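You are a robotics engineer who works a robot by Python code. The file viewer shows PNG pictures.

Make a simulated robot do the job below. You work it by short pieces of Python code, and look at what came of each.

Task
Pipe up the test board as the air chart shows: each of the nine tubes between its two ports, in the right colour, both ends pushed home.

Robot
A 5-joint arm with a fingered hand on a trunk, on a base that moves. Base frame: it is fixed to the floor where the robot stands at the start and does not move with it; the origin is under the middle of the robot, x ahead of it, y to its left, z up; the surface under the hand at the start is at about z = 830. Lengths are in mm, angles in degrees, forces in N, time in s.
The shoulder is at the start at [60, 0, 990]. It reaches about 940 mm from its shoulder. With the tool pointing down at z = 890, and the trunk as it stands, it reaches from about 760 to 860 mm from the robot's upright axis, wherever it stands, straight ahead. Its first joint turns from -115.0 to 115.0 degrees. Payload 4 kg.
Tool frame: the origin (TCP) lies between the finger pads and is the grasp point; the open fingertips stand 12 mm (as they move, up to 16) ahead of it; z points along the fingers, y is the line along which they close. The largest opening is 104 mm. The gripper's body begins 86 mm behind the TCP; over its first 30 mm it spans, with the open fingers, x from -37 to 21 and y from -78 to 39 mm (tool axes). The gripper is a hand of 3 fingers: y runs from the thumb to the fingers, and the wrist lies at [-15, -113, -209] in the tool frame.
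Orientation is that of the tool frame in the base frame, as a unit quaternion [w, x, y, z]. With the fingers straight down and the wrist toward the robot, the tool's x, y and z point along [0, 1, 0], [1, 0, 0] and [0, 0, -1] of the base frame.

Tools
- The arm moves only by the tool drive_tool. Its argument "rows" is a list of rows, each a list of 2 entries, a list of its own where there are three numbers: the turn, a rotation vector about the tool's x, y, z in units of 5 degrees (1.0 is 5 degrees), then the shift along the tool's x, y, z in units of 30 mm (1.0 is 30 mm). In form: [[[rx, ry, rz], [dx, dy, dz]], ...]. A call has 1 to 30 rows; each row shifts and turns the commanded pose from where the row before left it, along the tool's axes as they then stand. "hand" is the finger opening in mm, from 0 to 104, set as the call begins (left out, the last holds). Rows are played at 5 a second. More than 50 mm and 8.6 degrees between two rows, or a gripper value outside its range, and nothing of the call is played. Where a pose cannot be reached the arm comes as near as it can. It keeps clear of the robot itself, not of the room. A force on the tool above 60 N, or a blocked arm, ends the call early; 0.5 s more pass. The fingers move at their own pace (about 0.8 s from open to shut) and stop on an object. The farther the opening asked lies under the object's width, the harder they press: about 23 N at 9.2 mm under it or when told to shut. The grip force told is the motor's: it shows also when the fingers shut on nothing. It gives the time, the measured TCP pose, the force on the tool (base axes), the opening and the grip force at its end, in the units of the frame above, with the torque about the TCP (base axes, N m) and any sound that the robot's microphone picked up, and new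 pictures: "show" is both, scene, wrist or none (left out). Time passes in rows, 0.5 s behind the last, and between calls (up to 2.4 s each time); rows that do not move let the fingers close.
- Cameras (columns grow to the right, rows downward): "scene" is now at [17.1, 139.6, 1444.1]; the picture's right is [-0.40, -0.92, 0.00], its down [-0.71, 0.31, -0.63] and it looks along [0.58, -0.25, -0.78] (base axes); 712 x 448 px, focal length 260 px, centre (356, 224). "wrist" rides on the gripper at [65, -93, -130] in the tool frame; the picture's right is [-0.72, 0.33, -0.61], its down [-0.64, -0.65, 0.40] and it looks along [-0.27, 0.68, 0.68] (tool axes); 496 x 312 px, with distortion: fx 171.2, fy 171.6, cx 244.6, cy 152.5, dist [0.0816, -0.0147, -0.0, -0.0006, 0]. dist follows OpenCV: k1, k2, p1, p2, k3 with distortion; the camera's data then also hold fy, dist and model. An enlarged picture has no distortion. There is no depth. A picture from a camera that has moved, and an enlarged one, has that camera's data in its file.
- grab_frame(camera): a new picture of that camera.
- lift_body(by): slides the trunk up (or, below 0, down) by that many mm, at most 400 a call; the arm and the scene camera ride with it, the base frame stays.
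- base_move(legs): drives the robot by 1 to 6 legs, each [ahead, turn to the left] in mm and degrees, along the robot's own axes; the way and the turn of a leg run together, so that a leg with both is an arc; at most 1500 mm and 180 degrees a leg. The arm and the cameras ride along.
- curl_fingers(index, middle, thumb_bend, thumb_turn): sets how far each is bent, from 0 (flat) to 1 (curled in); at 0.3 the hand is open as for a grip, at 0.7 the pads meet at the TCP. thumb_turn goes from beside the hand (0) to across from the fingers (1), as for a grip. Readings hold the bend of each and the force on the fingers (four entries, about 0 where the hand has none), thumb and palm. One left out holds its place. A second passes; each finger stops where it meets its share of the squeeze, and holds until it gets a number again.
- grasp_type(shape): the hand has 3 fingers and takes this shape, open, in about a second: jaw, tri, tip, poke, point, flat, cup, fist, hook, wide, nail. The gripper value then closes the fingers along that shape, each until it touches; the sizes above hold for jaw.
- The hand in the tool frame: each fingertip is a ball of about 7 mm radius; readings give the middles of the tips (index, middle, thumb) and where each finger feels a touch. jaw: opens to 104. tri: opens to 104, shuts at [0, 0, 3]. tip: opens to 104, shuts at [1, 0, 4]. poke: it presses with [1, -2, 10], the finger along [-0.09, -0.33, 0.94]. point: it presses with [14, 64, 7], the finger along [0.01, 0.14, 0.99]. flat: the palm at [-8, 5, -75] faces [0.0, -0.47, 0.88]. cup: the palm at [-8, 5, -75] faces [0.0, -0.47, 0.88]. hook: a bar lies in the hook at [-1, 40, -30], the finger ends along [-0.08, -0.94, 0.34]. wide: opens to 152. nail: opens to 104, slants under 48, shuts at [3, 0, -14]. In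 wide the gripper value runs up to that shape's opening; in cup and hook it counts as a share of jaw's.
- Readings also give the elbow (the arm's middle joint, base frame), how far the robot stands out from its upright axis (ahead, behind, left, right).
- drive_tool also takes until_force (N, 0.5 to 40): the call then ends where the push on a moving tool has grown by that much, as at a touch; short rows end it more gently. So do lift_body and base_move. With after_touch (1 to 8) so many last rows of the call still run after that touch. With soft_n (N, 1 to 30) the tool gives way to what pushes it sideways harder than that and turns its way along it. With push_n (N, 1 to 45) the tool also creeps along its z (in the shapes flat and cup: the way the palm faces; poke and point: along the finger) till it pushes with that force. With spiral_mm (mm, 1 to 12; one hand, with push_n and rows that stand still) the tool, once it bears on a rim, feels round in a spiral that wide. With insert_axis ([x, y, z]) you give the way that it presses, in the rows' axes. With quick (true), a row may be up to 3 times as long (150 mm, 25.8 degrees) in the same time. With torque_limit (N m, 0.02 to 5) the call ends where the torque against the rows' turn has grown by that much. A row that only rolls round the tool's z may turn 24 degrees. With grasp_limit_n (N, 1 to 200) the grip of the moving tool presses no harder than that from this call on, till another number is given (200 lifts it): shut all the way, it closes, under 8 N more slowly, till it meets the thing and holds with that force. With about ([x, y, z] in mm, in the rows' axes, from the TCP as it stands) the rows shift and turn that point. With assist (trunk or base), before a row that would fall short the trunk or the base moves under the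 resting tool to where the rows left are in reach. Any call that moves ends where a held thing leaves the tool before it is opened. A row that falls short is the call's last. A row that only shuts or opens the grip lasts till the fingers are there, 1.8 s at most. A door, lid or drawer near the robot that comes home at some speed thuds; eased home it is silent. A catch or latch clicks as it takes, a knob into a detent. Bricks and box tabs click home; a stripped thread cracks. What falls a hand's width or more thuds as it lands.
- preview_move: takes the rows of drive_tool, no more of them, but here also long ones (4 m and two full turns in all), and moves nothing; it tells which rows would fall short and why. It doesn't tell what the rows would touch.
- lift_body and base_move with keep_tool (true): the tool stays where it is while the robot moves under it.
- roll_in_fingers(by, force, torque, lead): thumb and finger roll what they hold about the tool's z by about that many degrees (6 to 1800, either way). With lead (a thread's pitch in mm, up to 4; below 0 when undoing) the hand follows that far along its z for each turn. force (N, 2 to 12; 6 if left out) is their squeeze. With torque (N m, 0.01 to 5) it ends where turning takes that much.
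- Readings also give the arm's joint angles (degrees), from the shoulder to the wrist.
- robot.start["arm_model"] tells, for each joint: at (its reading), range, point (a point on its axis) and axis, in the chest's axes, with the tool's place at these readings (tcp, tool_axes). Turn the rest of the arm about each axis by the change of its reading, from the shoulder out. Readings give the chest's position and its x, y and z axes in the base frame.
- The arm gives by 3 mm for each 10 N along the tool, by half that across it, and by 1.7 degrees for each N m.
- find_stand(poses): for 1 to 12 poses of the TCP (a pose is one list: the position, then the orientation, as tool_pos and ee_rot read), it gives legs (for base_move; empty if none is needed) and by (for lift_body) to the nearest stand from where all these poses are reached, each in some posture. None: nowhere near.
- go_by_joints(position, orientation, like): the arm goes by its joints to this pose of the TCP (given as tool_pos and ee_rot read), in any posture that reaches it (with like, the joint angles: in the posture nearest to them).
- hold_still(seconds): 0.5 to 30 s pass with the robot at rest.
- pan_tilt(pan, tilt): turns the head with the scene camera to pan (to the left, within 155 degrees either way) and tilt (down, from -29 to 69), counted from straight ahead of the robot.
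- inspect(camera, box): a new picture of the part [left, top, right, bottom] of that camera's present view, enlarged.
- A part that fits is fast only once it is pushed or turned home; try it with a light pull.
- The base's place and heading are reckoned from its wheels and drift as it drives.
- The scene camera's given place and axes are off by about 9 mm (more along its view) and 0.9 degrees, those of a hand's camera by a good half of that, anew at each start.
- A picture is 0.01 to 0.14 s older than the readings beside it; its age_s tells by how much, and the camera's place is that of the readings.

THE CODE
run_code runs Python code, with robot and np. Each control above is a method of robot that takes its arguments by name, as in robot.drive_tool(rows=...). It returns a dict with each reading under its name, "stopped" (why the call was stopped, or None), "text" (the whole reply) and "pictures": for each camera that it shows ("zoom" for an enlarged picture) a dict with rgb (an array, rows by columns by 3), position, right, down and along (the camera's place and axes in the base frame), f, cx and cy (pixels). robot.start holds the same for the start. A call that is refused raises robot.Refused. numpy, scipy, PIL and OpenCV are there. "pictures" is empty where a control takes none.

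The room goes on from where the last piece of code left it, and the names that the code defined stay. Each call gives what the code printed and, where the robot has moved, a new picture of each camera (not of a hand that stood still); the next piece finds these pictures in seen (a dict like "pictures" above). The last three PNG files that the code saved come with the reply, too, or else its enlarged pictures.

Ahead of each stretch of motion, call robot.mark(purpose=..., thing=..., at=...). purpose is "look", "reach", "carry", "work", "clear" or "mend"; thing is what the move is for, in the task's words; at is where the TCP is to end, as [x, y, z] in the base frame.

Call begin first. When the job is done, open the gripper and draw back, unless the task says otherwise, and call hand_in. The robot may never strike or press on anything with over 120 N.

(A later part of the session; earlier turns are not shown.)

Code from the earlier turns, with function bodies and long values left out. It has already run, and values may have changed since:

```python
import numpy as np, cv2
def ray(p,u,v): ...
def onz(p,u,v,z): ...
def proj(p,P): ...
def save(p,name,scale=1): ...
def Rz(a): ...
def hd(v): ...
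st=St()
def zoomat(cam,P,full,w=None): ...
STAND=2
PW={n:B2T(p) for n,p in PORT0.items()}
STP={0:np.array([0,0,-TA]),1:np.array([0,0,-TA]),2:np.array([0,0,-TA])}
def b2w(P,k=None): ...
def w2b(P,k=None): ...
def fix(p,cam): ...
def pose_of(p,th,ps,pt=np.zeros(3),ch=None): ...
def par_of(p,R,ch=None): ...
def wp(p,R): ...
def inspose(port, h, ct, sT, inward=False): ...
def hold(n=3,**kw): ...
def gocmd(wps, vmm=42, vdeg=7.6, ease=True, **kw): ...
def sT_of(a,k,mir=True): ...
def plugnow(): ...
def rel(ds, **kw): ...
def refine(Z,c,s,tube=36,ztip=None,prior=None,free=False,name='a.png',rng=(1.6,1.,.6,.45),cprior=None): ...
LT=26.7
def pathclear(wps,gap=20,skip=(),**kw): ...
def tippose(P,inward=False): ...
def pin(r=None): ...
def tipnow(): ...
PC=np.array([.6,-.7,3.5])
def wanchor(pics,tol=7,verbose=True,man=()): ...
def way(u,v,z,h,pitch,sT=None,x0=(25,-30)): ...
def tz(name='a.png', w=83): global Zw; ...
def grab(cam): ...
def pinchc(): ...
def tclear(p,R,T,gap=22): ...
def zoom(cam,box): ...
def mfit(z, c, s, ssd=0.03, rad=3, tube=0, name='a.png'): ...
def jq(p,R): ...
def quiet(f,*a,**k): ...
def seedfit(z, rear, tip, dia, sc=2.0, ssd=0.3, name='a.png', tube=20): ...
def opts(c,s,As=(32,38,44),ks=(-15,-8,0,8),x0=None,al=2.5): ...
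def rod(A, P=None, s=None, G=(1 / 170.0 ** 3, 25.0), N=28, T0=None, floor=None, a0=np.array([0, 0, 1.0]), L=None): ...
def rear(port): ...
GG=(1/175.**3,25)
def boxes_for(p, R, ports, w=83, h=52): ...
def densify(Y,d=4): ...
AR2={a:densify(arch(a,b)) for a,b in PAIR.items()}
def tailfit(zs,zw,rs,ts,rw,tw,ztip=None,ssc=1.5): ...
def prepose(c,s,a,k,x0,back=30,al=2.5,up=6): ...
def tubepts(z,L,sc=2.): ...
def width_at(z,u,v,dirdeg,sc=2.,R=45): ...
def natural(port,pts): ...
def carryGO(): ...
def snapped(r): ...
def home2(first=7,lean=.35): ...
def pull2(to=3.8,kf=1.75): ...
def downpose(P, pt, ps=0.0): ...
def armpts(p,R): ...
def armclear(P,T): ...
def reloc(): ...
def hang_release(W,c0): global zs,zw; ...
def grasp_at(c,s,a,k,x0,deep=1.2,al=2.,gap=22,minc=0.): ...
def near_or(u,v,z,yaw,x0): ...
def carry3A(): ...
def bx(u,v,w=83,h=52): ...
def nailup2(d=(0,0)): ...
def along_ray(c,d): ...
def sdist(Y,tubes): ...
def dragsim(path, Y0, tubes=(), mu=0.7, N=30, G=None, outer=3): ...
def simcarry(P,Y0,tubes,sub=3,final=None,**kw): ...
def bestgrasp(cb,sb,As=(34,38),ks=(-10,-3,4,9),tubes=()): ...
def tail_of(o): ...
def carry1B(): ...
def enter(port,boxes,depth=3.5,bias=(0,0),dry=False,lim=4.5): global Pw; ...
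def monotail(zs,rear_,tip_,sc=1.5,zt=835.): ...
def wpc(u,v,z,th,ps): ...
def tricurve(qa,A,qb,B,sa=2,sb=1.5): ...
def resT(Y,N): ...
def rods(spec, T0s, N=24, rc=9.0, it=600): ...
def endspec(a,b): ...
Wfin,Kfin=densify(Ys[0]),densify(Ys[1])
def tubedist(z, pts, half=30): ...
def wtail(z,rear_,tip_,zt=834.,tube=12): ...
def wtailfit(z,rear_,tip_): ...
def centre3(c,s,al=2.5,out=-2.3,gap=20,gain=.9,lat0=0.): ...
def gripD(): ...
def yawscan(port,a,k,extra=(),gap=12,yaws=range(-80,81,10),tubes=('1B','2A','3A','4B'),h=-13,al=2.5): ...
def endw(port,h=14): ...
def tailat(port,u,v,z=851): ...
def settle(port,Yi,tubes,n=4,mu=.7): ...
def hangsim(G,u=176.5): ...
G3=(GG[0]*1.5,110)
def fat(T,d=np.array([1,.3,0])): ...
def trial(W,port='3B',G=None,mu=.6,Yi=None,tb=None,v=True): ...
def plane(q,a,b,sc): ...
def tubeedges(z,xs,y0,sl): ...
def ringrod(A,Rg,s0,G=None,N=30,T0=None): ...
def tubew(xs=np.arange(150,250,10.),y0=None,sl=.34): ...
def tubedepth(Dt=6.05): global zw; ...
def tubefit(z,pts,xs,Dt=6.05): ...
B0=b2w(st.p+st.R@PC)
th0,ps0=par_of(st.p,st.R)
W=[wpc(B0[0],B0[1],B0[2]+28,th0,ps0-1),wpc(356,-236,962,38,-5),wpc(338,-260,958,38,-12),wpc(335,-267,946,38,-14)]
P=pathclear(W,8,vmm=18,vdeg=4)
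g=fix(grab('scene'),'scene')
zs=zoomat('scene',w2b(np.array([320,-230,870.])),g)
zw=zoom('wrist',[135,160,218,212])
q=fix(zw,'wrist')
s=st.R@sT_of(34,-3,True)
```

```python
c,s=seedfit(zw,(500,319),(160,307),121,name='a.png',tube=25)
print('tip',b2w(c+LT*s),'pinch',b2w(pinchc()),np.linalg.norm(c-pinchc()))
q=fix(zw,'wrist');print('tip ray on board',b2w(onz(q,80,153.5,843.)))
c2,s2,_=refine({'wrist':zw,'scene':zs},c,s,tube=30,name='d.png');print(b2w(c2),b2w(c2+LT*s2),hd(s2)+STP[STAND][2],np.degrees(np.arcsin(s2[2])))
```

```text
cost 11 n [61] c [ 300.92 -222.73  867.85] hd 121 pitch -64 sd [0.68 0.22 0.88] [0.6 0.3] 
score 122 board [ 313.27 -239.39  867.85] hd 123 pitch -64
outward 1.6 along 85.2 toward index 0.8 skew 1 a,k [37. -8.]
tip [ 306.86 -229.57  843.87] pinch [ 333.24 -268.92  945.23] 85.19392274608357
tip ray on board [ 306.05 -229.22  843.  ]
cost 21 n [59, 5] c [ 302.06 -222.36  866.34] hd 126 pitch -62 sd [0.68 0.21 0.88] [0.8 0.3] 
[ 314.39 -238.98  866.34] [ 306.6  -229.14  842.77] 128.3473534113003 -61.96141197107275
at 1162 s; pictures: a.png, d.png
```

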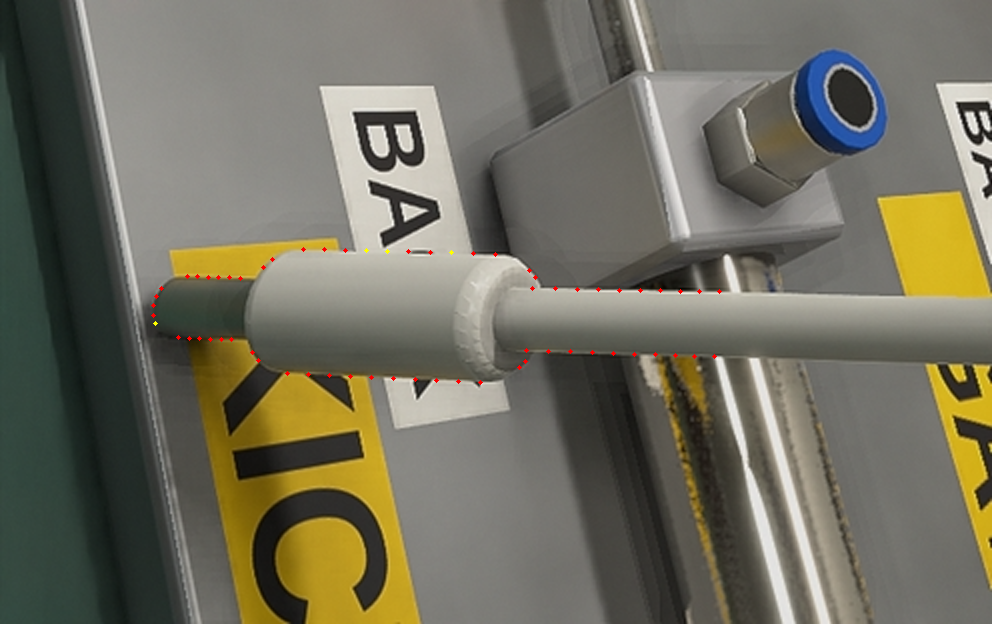

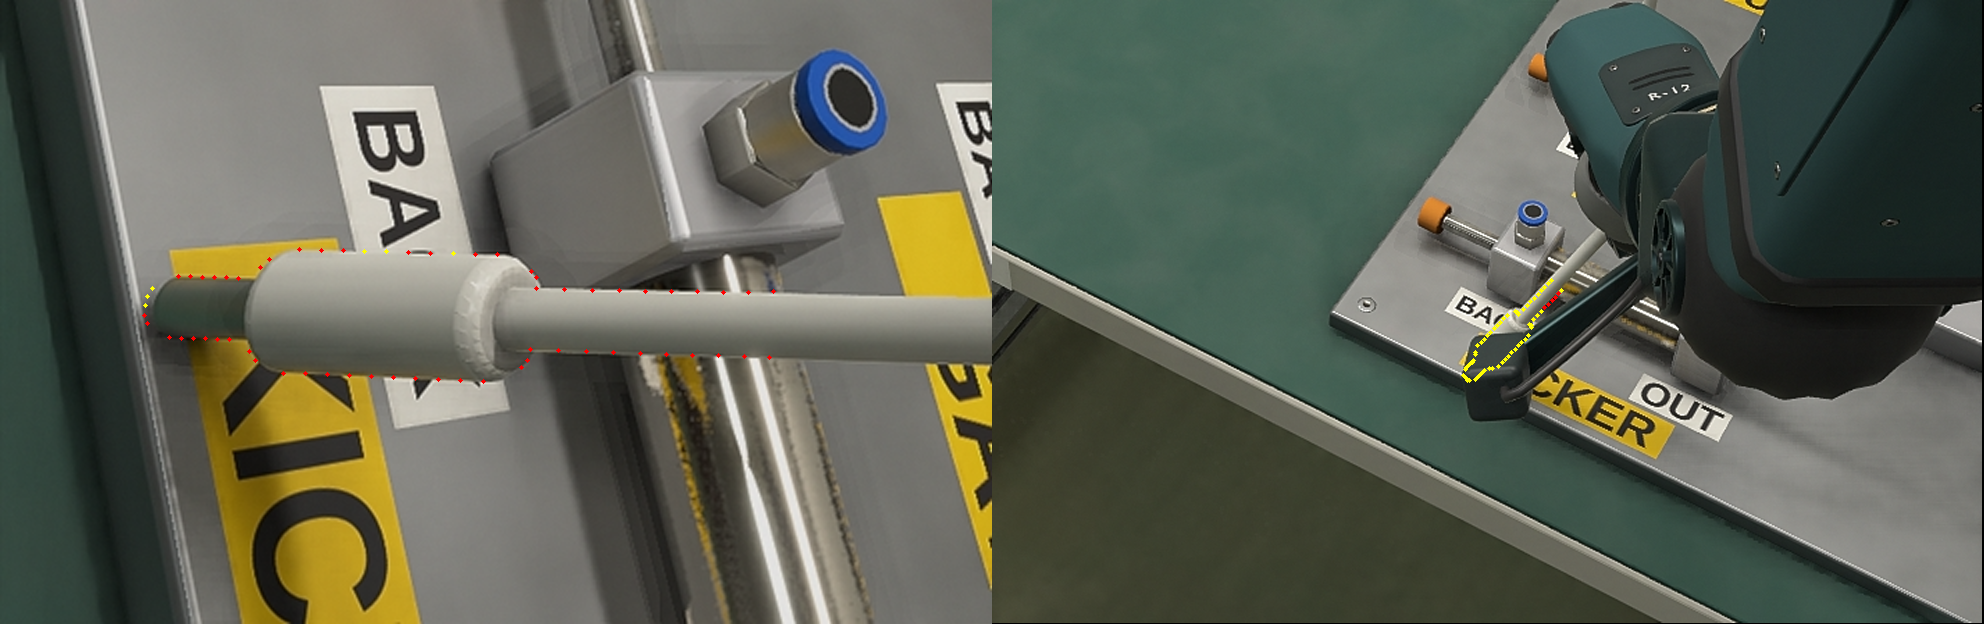

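```python
for G_ in (G3,(GG[0],150),(GG[0]*2.2,65)):
  o=[]
  for D in (270,290,310,330,350):
    P_=np.r_[rear('3B')[:2]+[0,D],864.];Y,T,M=rod(rear('3B'),P_,G=G_);F=-1e-3*(Y[-1]-P_);o.append('D%d p%.0f mu %.2f'%(D,np.degrees(np.arcsin(T[-1,2])),-F[1]/F[2]))
  print(o)
print(np.linalg.norm(b2w(c)[:2]-PW['3B'][:2]))
```

```text
['D270 p-78 mu 0.64', 'D290 p-70 mu 0.65', 'D310 p-62 mu 0.66', 'D330 p-54 mu 0.65', 'D350 p-45 mu 0.61']
['D270 p-78 mu 0.80', 'D290 p-70 mu 0.80', 'D310 p-63 mu 0.78', 'D330 p-55 mu 0.72', 'D350 p-47 mu 0.59']
['D270 p-79 mu 0.56', 'D290 p-70 mu 0.59', 'D310 p-61 mu 0.63', 'D330 p-52 mu 0.66', 'D350 p-42 mu 0.68']
298.5365241015623
at 1162 s; pictures: none, as the robot has not moved
```

```python
ctl=st.R.T@(c+[-.4,.2,-.5]-st.p);stl=st.R.T@s;print(ctl,stl)
pI,RI=inspose('KB',14,ctl,stl);print(b2w(pI),par_of(pI,RI),jq(pI,RI))
W=[wpc(337,-264,975,37,-18),wpc(348,-248,1008,36,-30),wp(pI+[0,0,3],RI),wp(pI,RI)]
P=pathclear(W,8,vmm=18,vdeg=4)
for k,T_ in (('1B',densify(Wfin)),('1Bm',AR2['1B']),('3A',densify(Kfin))): print(k,[tclear(a,b,T_,8)[0] for a,b in P])
for p,R in P: print(b2w(p+R@(ctl+LT*stl)).round(),end=' ')
```

```text
[ 50.22 -15.26  72.57] [ 0.59 -0.14  0.79]
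[ 363.73 -220.07 1016.35] (np.float64(33.236347540290126), np.float64(-45.340890712866525)) (True, [3, 17, 134, -27, -45])
n 11 all ok True qmin [  3.  13.   0. 134.   0. -33. -45.] qmax [  8.  20.   0. 140.   0. -25. -15.]
[51.7, 63.4, 75.1, 84.8, 92.5, 97.3, 101.3, 105.6, 110.2, 113.8, 112.3]
1B [78, 74, 71, 70, 70, 71, 71, 69, 67, 66, 67]
1Bm [109, 108, 106, 105, 105, 103, 101, 99, 97, 95, 94]
3A [45, 48, 51, 54, 58, 61, 64, 69, 74, 78, 78]
[ 309. -229.  852.] [ 312. -231.  868.] [ 317. -232.  881.] [ 322. -233.  890.] [ 328. -233.  896.] [ 335. -232.  898.] [ 342. -231.  900.] [ 350. -229.  901.] [ 358. -226.  902.] [ 365. -224.  903.] [ 366. -224.  900.]
at 1162 s; pictures: none, as the robot has not moved
```

```python
robot.mark(purpose='carry',thing='free end of the white 3B tube to KICKER BACK',at=(pI-[0,0,16]).round().tolist())
r=gocmd(W,vmm=18,vdeg=4);tz('b.png');print(st.r['fingertips'],boxes_for(st.p,st.R,['KB']))
zw=zoom('wrist',[125,160,208,212]);save(zw,'a.png',2)
g=fix(grab('scene'),'scene');zs=zoomat('scene',w2b(np.array([366,-224,900.])),g);save(zs,'s.png',1.5)
```

```text
t 1165 stop None pos [ 352.8 -205.9 1016.4] err [ 0.63 -0.29  0.05] rot err 0.3 F [-0.1, 0.0, 0.4] gap 0.0 grip 8.4
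[[1.8, 4.8, 4.8], [-8.7, -1.9, -58.7], [-0.9, -10.5, 3.2]] {'KB': (array([136., 186.]), 249)}
at 1165 s; pictures: scene, wrist, b.png, a.png, s.png
```

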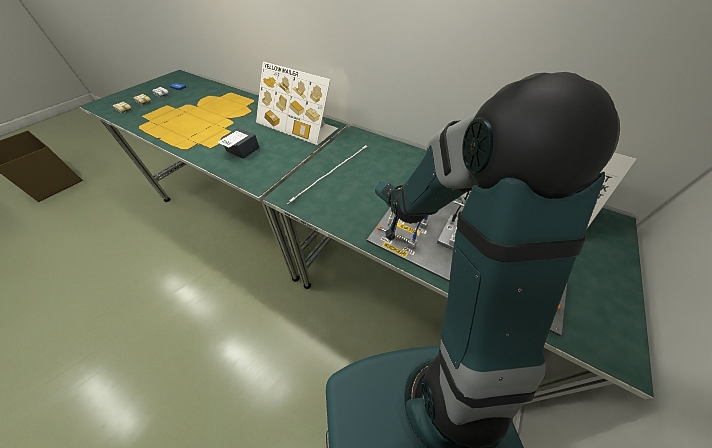

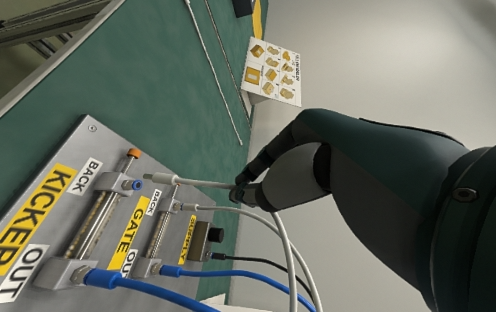

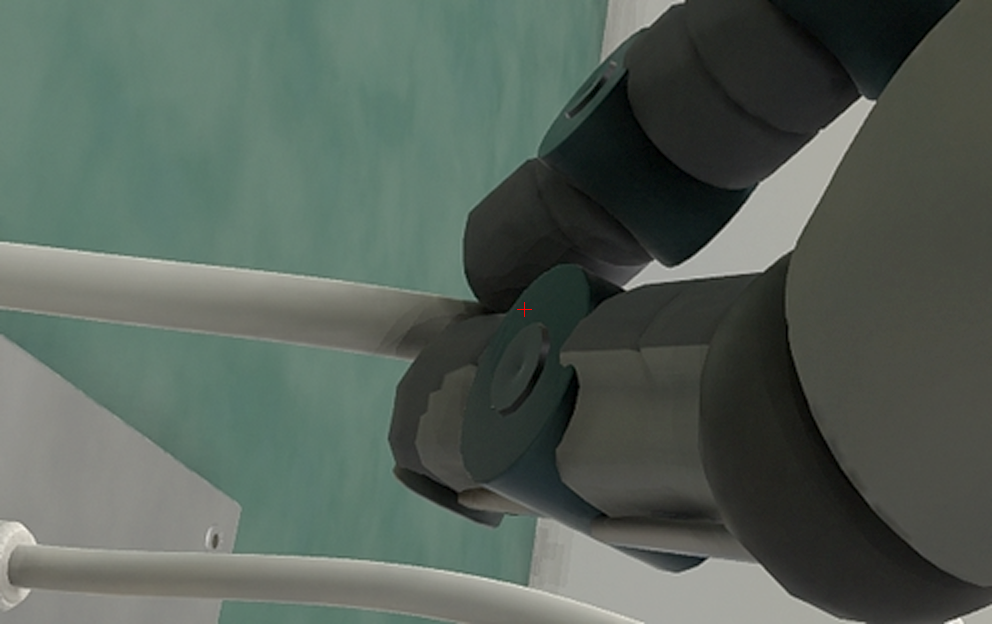

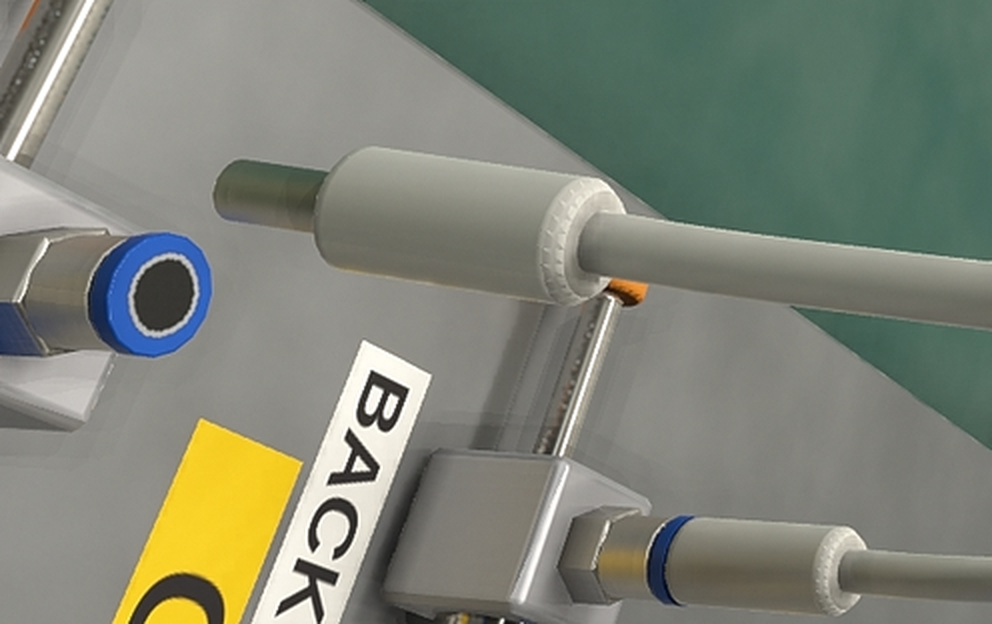

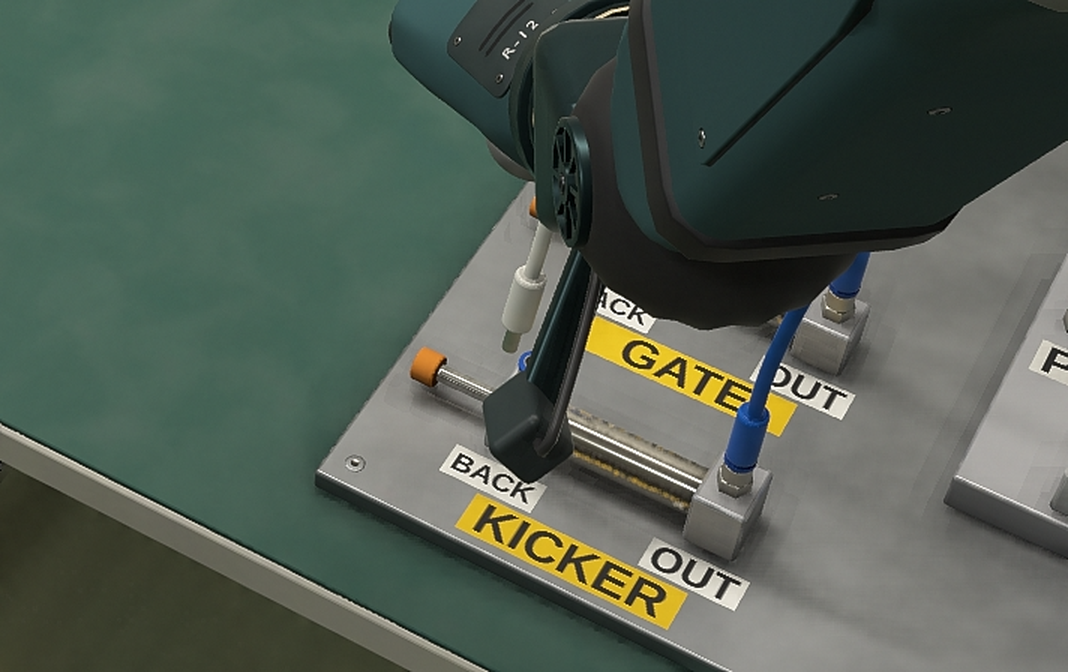

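```python
c1,s1=seedfit(zw,(588,242),(222,188),124,name=None,tube=25)
c,s,_=refine({'wrist':zw,'scene':zs},c1,s1,tube=25,name='d.png');print(b2w(c),hd(s)+STP[STAND][2],np.degrees(np.arcsin(s[2])),np.linalg.norm(c-pinchc()),np.linalg.norm(c1-pinchc()))
Pw=wanchor([zw])('KB');print('tip-hole',c+LT*s-Pw,c1+LT*s1-Pw)
```

```text
cost 9 n [64] c [ 348.24 -203.33  926.06] hd 154 pitch -81 sd [0.87 0.31 0.76] [0.7 0.1] 
score 113 board [ 359.7  -217.96  926.06] hd 156 pitch -81
outward 6.4 along 86.8 toward index 7.4 skew 4 a,k [46. -7.]
cost 14 n [64, 27] c [ 347.06 -203.77  927.15] hd 151 pitch -82 sd [0.7  0.25 0.63] [0.6 0.1] 
[ 358.54 -218.45  927.15] 153.2188771603636 -81.87573006167668 86.03725803656134 87.0600285682825
anchor [('KB', 0.0)] [-0.4   0.03 -0.35  0.    0.03 -0.  ] sd [1.41 0.83 1.55]
tip-hole [-10.21   7.46  14.87] [-9.34  7.84 13.82]
at 1165 s; pictures: d.png
```

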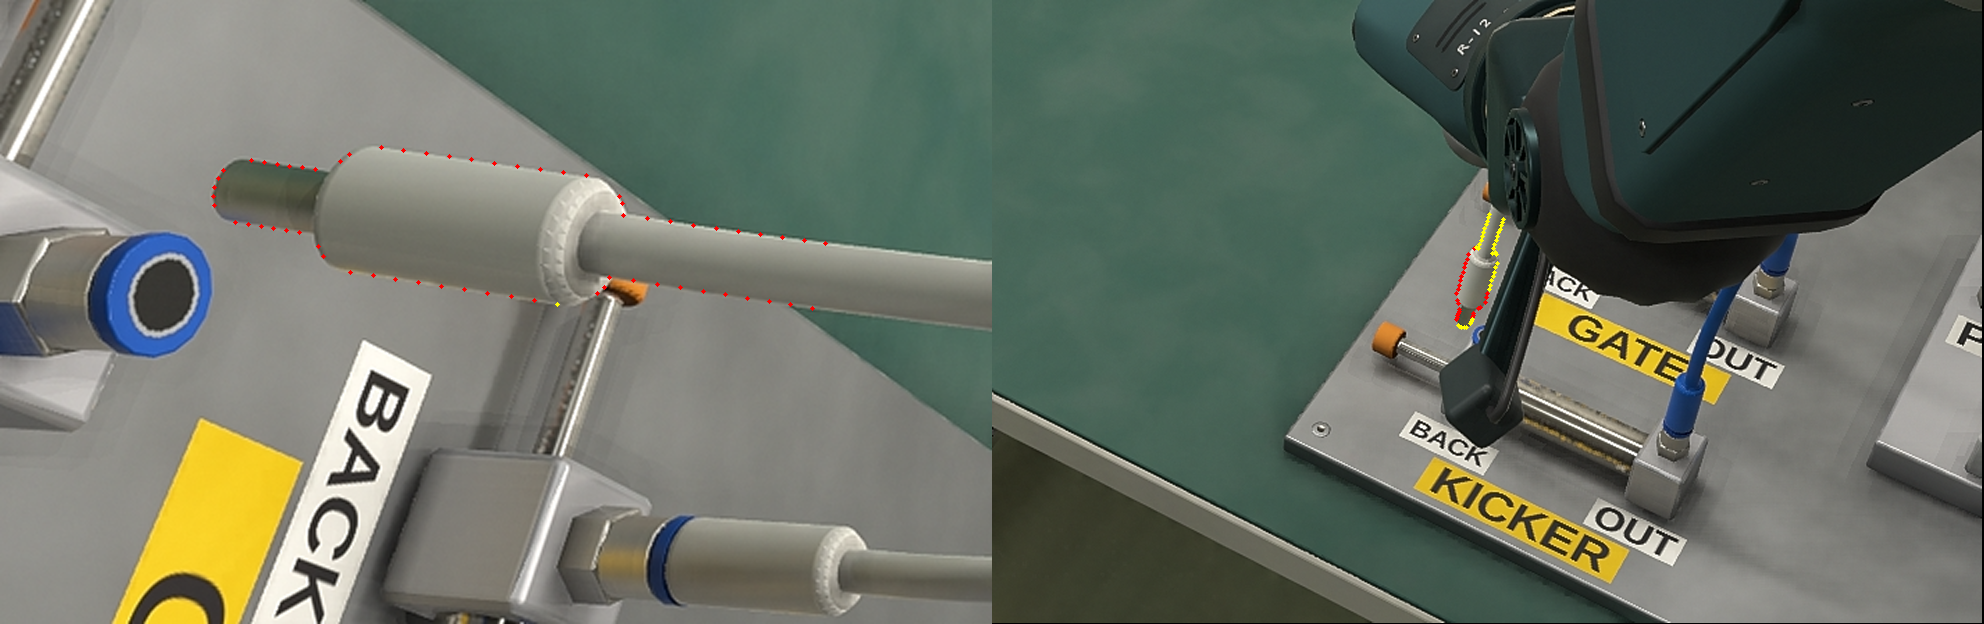

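```python
c=(c+c1)/2;s=(s+s1)/np.linalg.norm(s+s1);ctl=st.R.T@(c-st.p);stl=st.R.T@s
p,R=tippose(Pw+[0,0,4.5]);print(b2w(p),par_of(p,R),jq(p,R),[tclear(p,R,T_,8)[0] for T_ in (densify(Wfin),densify(Kfin))])
r=gocmd([wp(p,R)],vmm=10,vdeg=2.5);hold(1)
def farfit(box=(125,156,208,208),scene=True):
    global zw,zs,ctl,stl,Pw
    zw=zoom('wrist',list(box));c_,s_=quiet(mfit,zw,*plugnow(),ssd=.15,tube=25,name=None,rad=4.5)
    g=fix(grab('scene'),'scene');zs=zoomat('scene',w2b(np.array([366,-224,900.])),g);save(zs,'s.png',1.5);save(zw,'a.png',2)
    ctl=st.R.T@(c_-st.p);stl=st.R.T@s_;print('plug',b2w(c_),s_,'from pinch %.1f'%np.linalg.norm(c_-pinchc()));return c_,s_
c,s=farfit();print(tipnow()-Pw,st.r['fingertips'])
```

```text
[ 358.74 -220.9  1006.71] (np.float64(29.264457148289097), np.float64(-53.97064825646743)) (True, [2, 19, 137, -37, -54]) [73, 75]
t 1166 stop None pos [ 348.6 -206.  1006.4] err [ 1.45  0.22 -0.31] rot err 0.2 F [1.0, -0.5, -0.6] gap 0.0 grip 7.8
t 1167 None gap 0.0 grip 7.9 [0.2, 0.1, 0.0, 0.0, 0.0, 0.1] [[1.8, 4.8, 4.8], [-8.7, -1.9, -58.7], [-0.9, -10.5, 3.2]] None [0.42, 0.0, -0.03]
plug [ 364.59 -222.6   917.08] [-0.03  0.02 -1.  ] from pinch 86.1
[-1.84  1.84  4.55] [[1.8, 4.8, 4.8], [-8.7, -1.9, -58.7], [-0.9, -10.5, 3.2]]
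at 1167 s; pictures: scene, wrist, s.png, a.png
```

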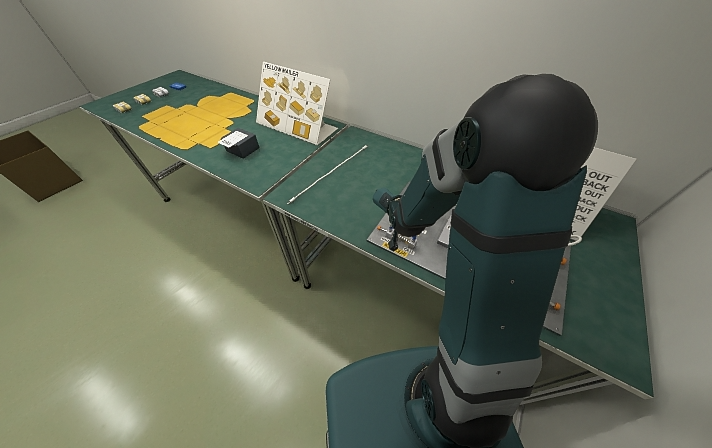

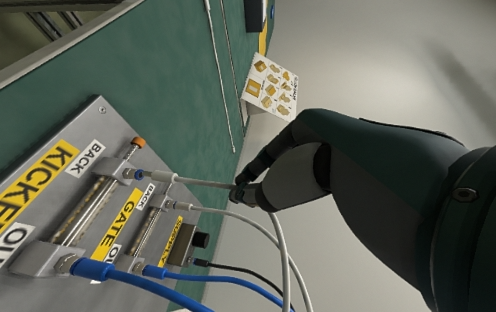

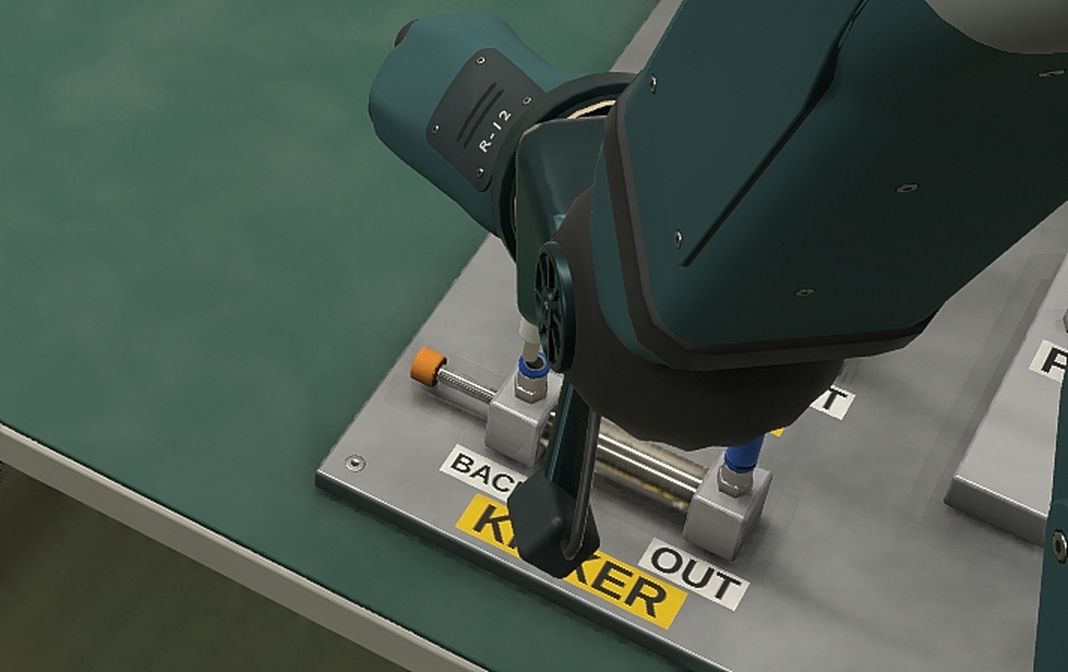

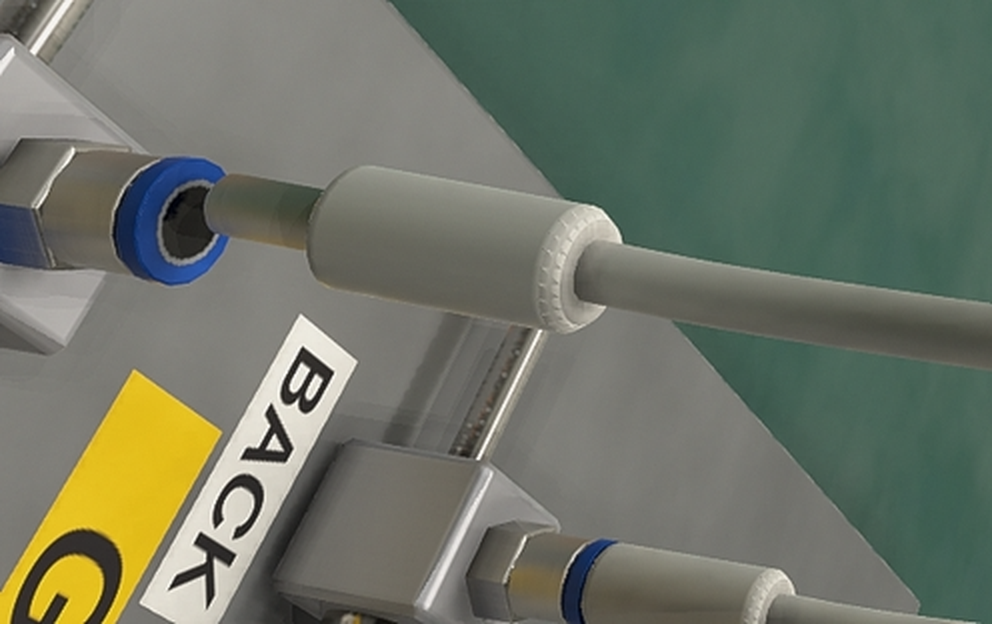

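```python
Pw=wanchor([],man=[('KB',zw,189/2,222/2)])('KB');e=tipnow()-Pw;print(e)
robot.mark(purpose='work',thing='white tube plug into KICKER BACK',at=(st.p-e-[0,0,4]).round().tolist())
r=rel([[-e[0],-e[1],0],[0,0,0],[0,0,0]]+[[0,0,-(e[2]+3.5)/4]]*4+[[0,0,0]]*3);c,s=farfit();print(tipnow()-Pw)
```

```text
anchor [('KB', 0.0)] [-0.23  0.21 -0.16  0.01  0.01  0.  ] sd [1.48 0.85 1.38]
[-2.05  1.63  4.36]
t 1169 None pos [ 349.4 -208.1  998.7] F [0.7, -0.3, 1.6] [-0.27, -0.35, 1.46] fing [0.0, 0.0, 0.0, 0.0, 0.0, 0.0] []
plug [ 369.64 -225.81  909.39] [-0.09  0.08 -0.99] from pinch 86.3
[ 1.23 -0.3  -3.15]
at 1169 s; pictures: scene, wrist, s.png, a.png
```

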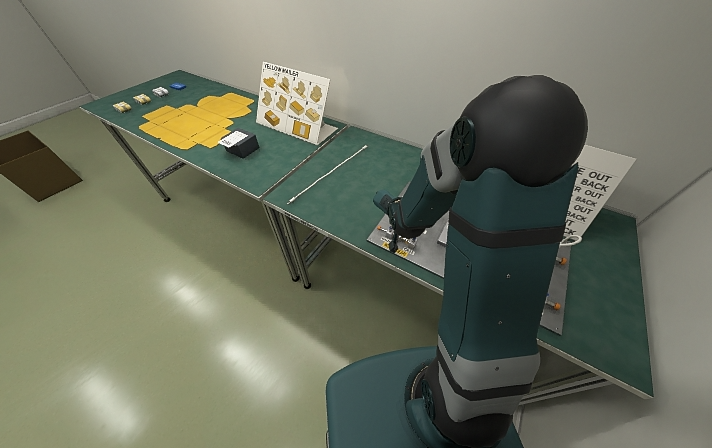

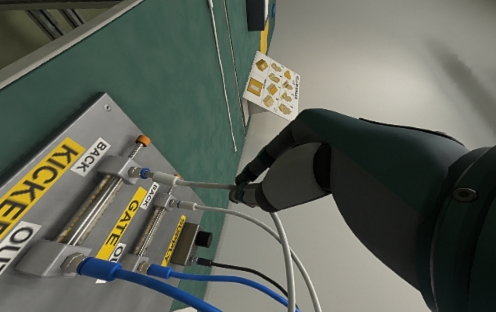

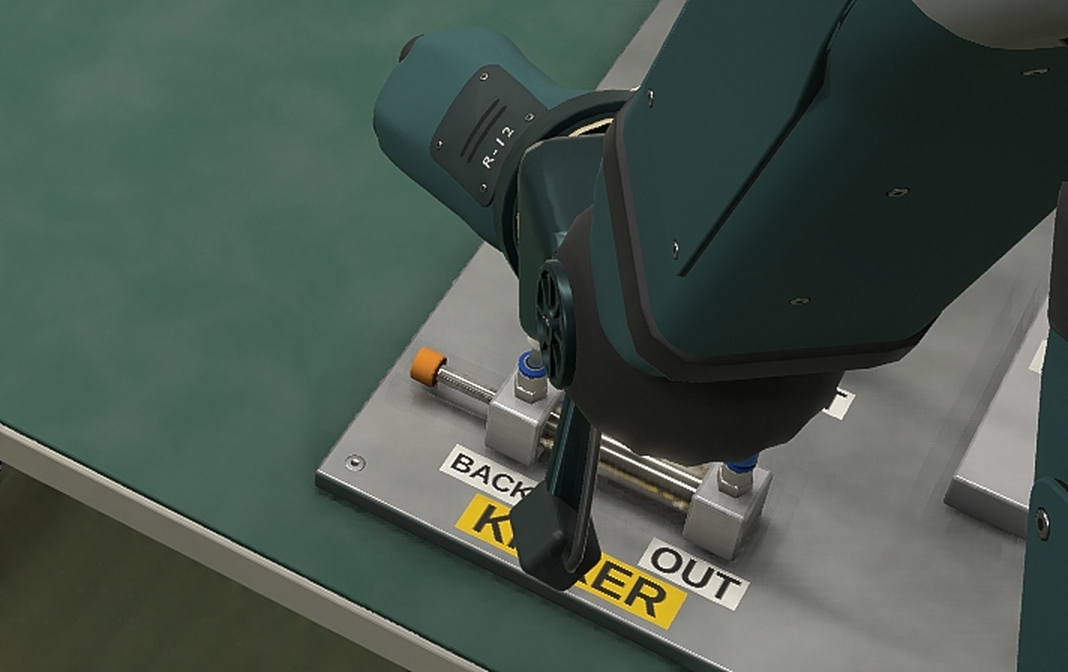

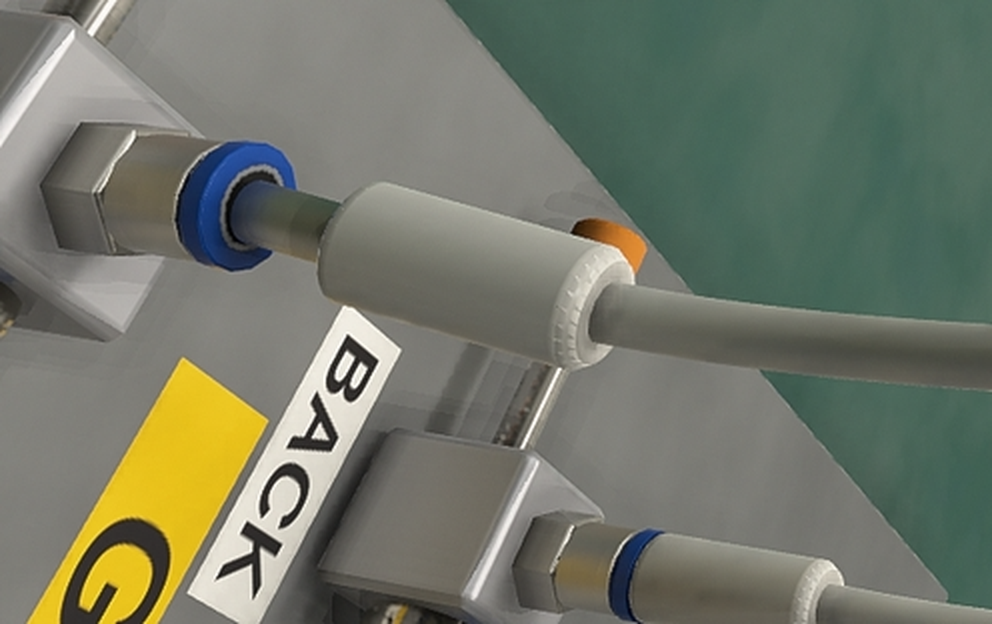

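```python
tipb=PW['KB']+[0,0,-2.];s_=np.array([-.1,.3,-.95])
for it in range(4):
    Y,T,M=rod(rear('3B'),tipb-LT*s_,G=G3);s_=T[-1]
Yn=densify(Y);L_=np.r_[0,np.cumsum(np.linalg.norm(np.diff(Yn[::-1],axis=0),axis=1))];j=len(Yn)-1-np.argmin(abs(L_-86));Pn=Yn[j];sn=Yn[j+2]-Yn[j-2];sn/=np.linalg.norm(sn)
print('plug hd %.0f p %.0f'%(hd(s_),np.degrees(np.arcsin(s_[2]))),'pinch',Pn,'hd %.0f p %.0f'%(hd(sn),np.degrees(np.arcsin(sn[2]))),'now',b2w(pinchc()))
d=np.linalg.norm(Yn[:,None]-densify(Kfin)[None],axis=2);i,k=np.unravel_index(d.argmin(),d.shape);print(d.min(),Yn[i],densify(Kfin)[k])
print(bestgrasp(tipb-LT*s_,s_,As=(34,40),ks=(-8,-3,4),tubes=[densify(Kfin)]))
w=way(*Pn,hd(sn),np.degrees(np.arcsin(sn[2])),sT=sT_of(40,-6,True));print(w[3:],jq(*pose_of(w[:3],w[3],w[4],PC)),tclear(*pose_of(w[:3],w[3],w[4],PC),densify(Kfin),10))
```

```text
plug hd 108 p -69 pinch [ 380.27 -268.    991.97] hd 108 p -59 now [ 362.77 -224.83  995.44]
17.069882074751185 [ 407.25 -352.53 1068.67] [ 417.99 -351.3  1055.46]
[(21.6, 40, 4, [38.0, -31.0], [48]), (21.3, 34, 4, [42.0, -23.0], [49]), (21.0, 40, -3, [137.0, 103.0], [26])]
[ 32.32 -12.98] (True, [11, 19, 137, -33, -13]) (29, [0.0, -14.0, -2.0])
at 1169 s; pictures: none, as the robot has not moved
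```

```python
tipn=b2w(Pw)+[0,0,-2.8];v0=b2w(st.p+st.R@PC)-tipn;r0=np.linalg.norm(v0);v1=(Pn-tipb);v1/=np.linalg.norm(v1);print(r0,v0,v1)
th0,ps0=par_of(st.p,st.R);W=[]
for t in (.33,.66,1.):
    v=v0/r0*(1-t*.92)+v1*t*.92;v*=(r0+.6*t)/np.linalg.norm(v);W.append(wpc(*(tipn+v),th0+(34-th0)*t,ps0+(-17-ps0)*t))
st.cmd=None;P=pathclear(W,8,vmm=10,vdeg=5);print([round(np.linalg.norm(b2w(a+b@PC)-tipn),1) for a,b in P],[tclear(a,b,densify(Kfin),8)[0] for a,b in P])
r=gocmd(W,vmm=10,vdeg=5);hold(1)
zw=zoom('wrist',[135,156,218,208]);save(zw,'a.png',2);tz('b.png')
g=fix(grab('scene'),'scene');zs=zoomat('scene',w2b(np.array([366,-224,900.])),g);save(zs,'s.png',1.5)
```

```text
112.55973683353523 [ -2.86   0.09 112.52] [ 0.12 -0.38  0.92]
n 10 all ok True qmin [  3.  19.   0. 135.   0. -37. -52.] qmax [ 10.  20.   0. 137.   0. -30. -17.]
[95.7, 92.2, 89.0, 85.7, 82.3, 79.0, 75.8, 72.5, 70.1, 69.0]
[np.float64(112.5), np.float64(112.5), np.float64(112.7), np.float64(112.9), np.float64(112.9), np.float64(112.9), np.float64(113.1), np.float64(113.1), np.float64(113.1), np.float64(113.2)] [69, 65, 60, 56, 51, 47, 43, 39, 35, 34]
t 1171 stop None pos [ 362.2 -248.1  991.7] err [-2.14  1.08 -0.45] rot err 0.3 F [0.1, -0.2, 1.0] gap 0.0 grip 7.7
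t 1172 None gap 0.0 grip 7.7 [0.1, 0.0, 0.0, 0.0, 0.0, 0.0] [[1.8, 4.8, 4.8], [-8.7, -1.9, -58.7], [-0.9, -10.5, 3.2]] None [0.28, -0.17, 0.8]
at 1172 s; pictures: scene, wrist, a.png, b.png, s.png
```

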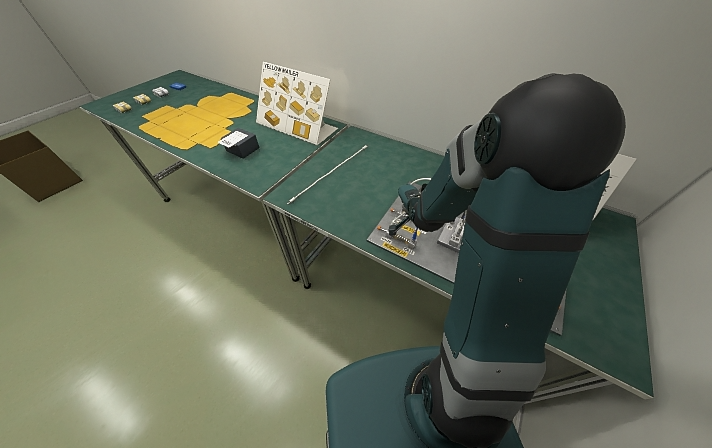

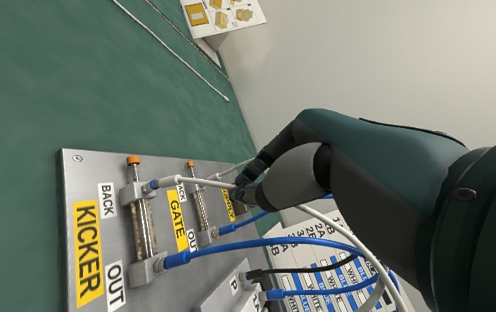

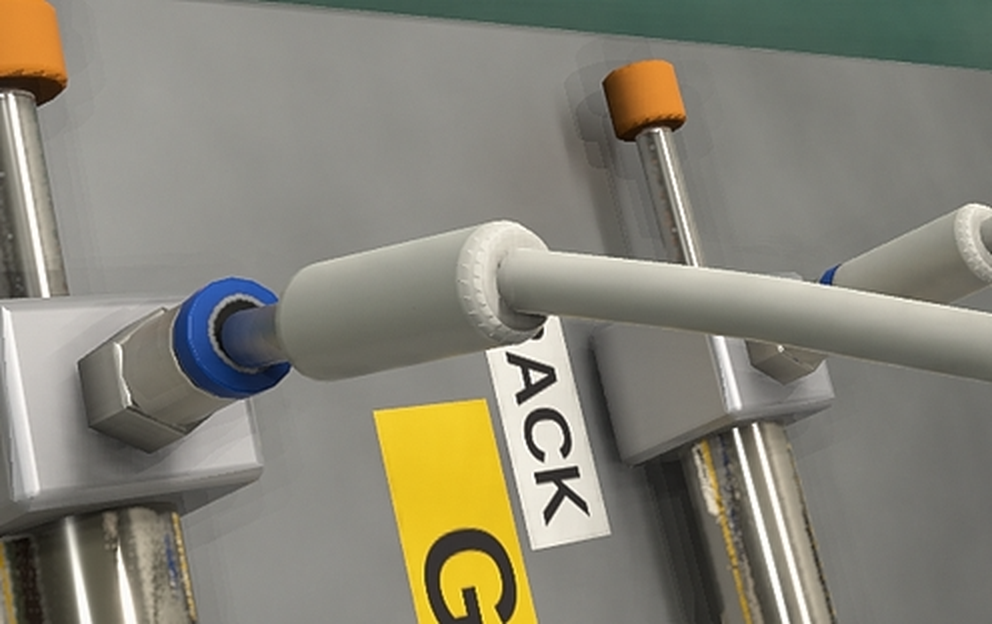

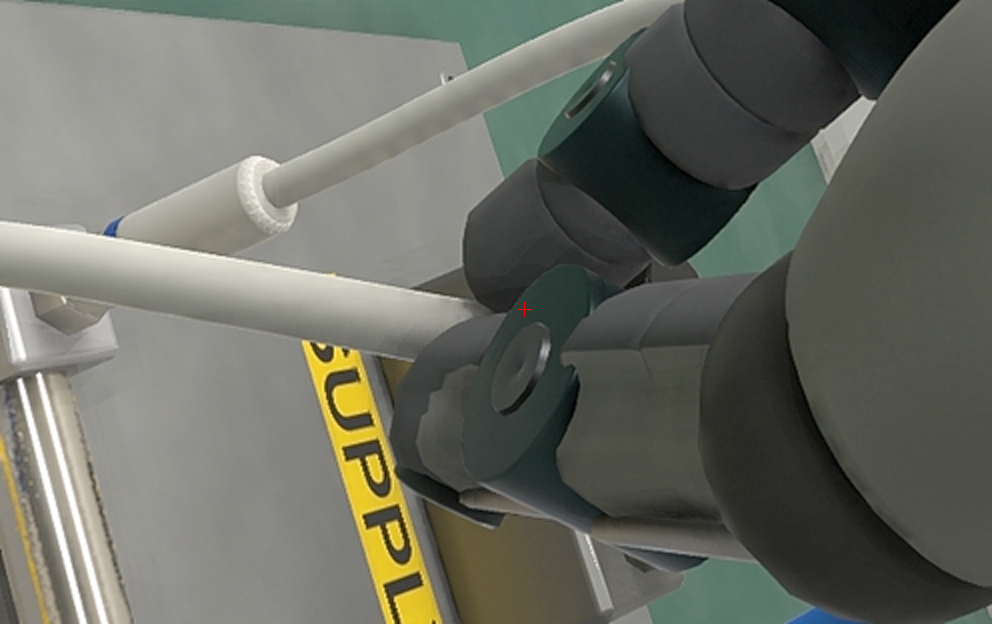

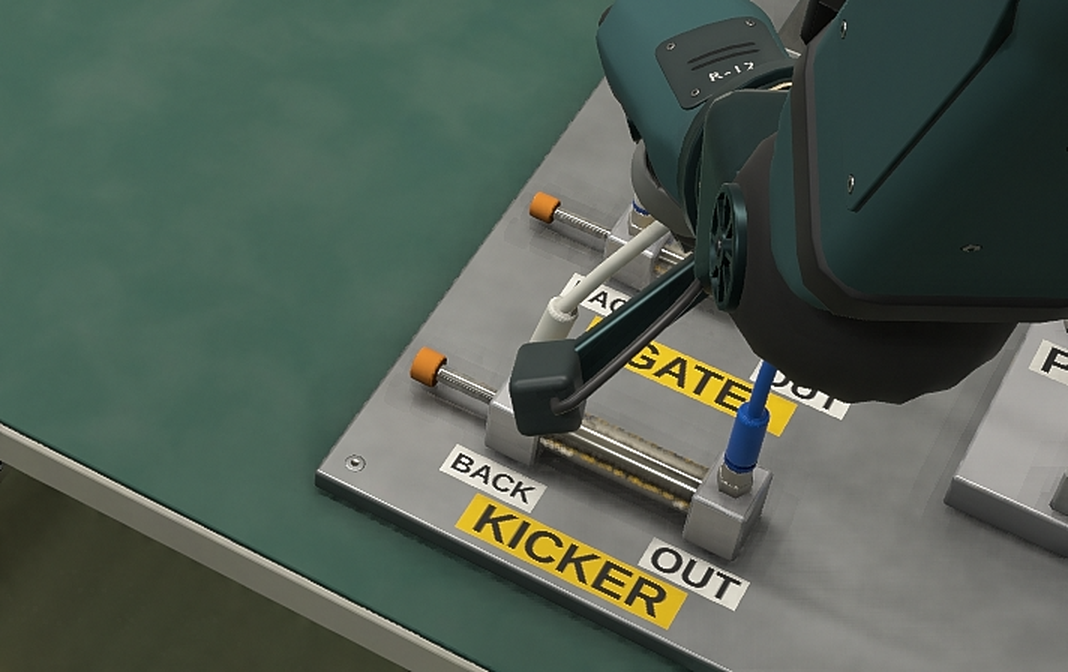

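```python
robot.mark(purpose='reach',thing='sleeve of the white plug standing in KICKER BACK',at=(Pw+[0,0,30]).round().tolist())
cm=st.cmd;hold(3,hand=22,grasp_limit_n=12);st.cmd=cm
zw=zoom('wrist',[135,156,218,208]);save(zw,'b.png',2)
g=fix(grab('scene'),'scene');zs=zoomat('scene',w2b(np.array([366,-224,900.])),g);save(zs,'s.png',1.5)
```

```text
t 1173 None gap 23.5 grip 0.0 [0.0, 0.0, 0.0, 0.0, 0.0, 0.0] [[0.0, 18.3, 3.8], [-9.4, -2.5, -47.3], [-0.1, -18.9, 3.0]] None [-0.22, -0.25, 0.51]
at 1173 s; pictures: scene, wrist, b.png, s.png
```

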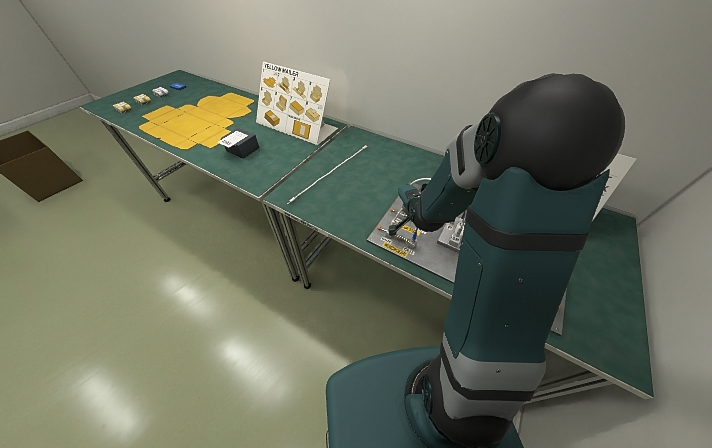

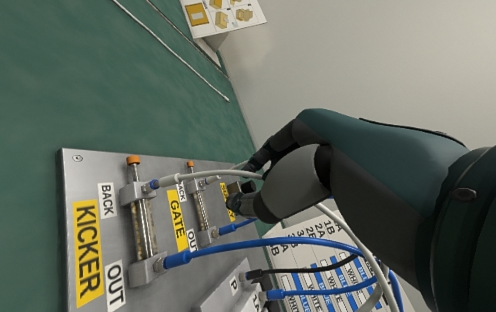

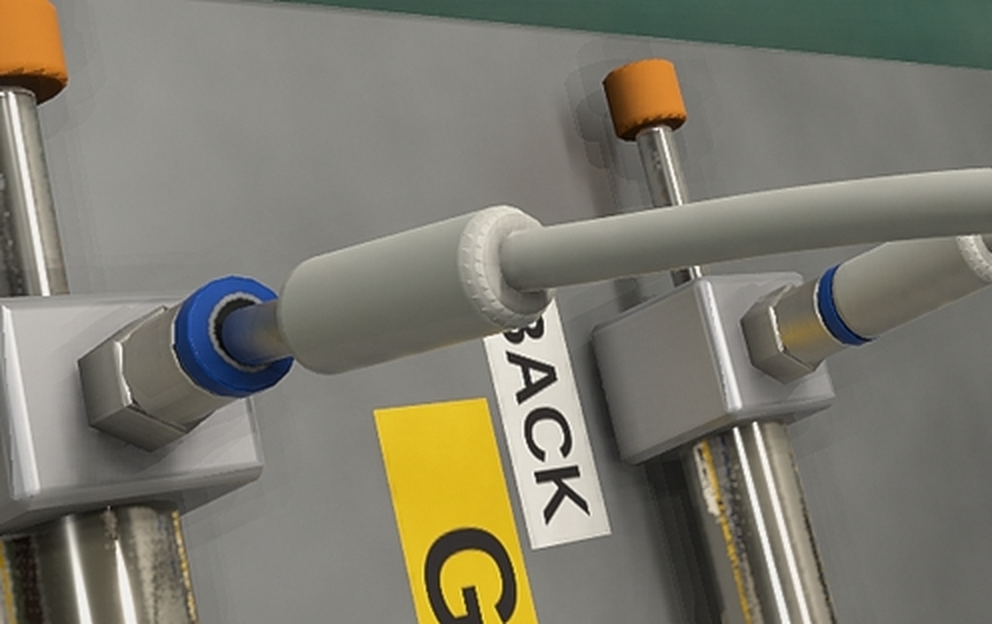

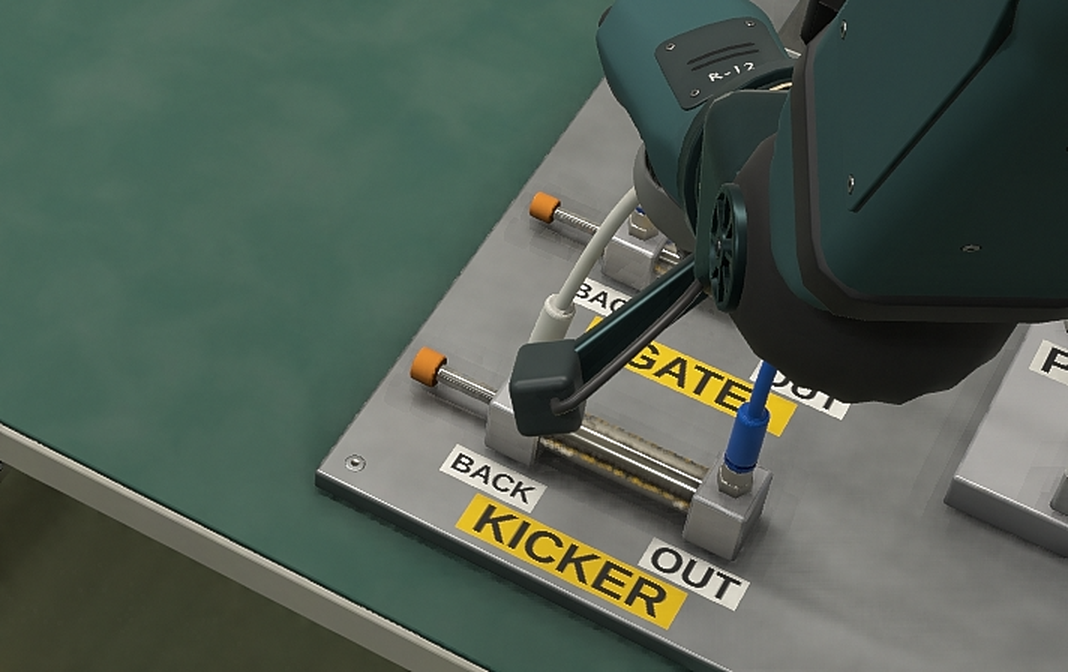

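```python
c1,s1=seedfit(zw,(508,264),(228,336),125,name=None,tube=12)
c,s,_=refine({'wrist':zw,'scene':zs},c1,s1,tube=12,name='a.png',prior=Pw+[0,0,-1]);print(b2w(c),hd(s)+STP[STAND][2],np.degrees(np.arcsin(s[2])),c+LT*s-Pw)
cb=b2w(c);sb=Rz(STP[STAND][2])@s
Yn,_,_=rod(rear('3B'),cb,sb,G=G3);Yn=densify(Yn)
q=fix(zs,'scene');print([(np.array(proj(q,w2b(P_)))*1.5).round().tolist() for P_ in Yn[::-1][[10,20,30,40]]],Yn[::-1][[10,20,30,40]].round())
opts(c,s,As=(36,42),ks=(-3,3),x0=(35,-40))
```

```text
cost 10 n [60] c [ 352.8  -213.43  910.69] hd 86 pitch -81 sd [0.73 0.22 0.77] [0.5 0.2] 
score 91 board [ 364.69 -227.85  910.69] hd 88 pitch -81
outward -23.8 along 81.8 toward index -5.9 skew -9 a,k [ 21. -10.]
cost 37 n [61, 23] c [ 352.29 -213.59  911.28] hd 84 pitch -81 sd [0.68 0.21 0.72] [0.5 0.2] 
[ 364.19 -228.03  911.28] 86.66020623139691 -80.71583495657102 [-1.46 -0.13 -1.11]
[[584.0, 262.0], [640.0, 204.0], [723.0, 153.0], [831.0, 116.0]] [[ 364. -237.  953.]
 [ 367. -252.  990.]
 [ 373. -275. 1022.]
 [ 382. -304. 1047.]]
36 -3 [ 32. -39.] (True, [4, 34, 134, -45, -39]) (21.2, 34.7, [0.0, -21.0, -13.0])
36 3 [ 37. -43.] (True, [4, 32, 132, -37, -43]) (22.3, 36.1, [0.0, -21.0, -13.0])
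42 -3 [ 28. -45.] (True, [4, 36, 135, -52, -45]) (21.2, 33.9, [0.0, -21.0, -13.0])
42 3 [ 33. -50.] (True, [3, 34, 134, -44, -50]) (22.4, 35.4, [0.0, -21.0, -13.0])
at 1173 s; pictures: a.png
```

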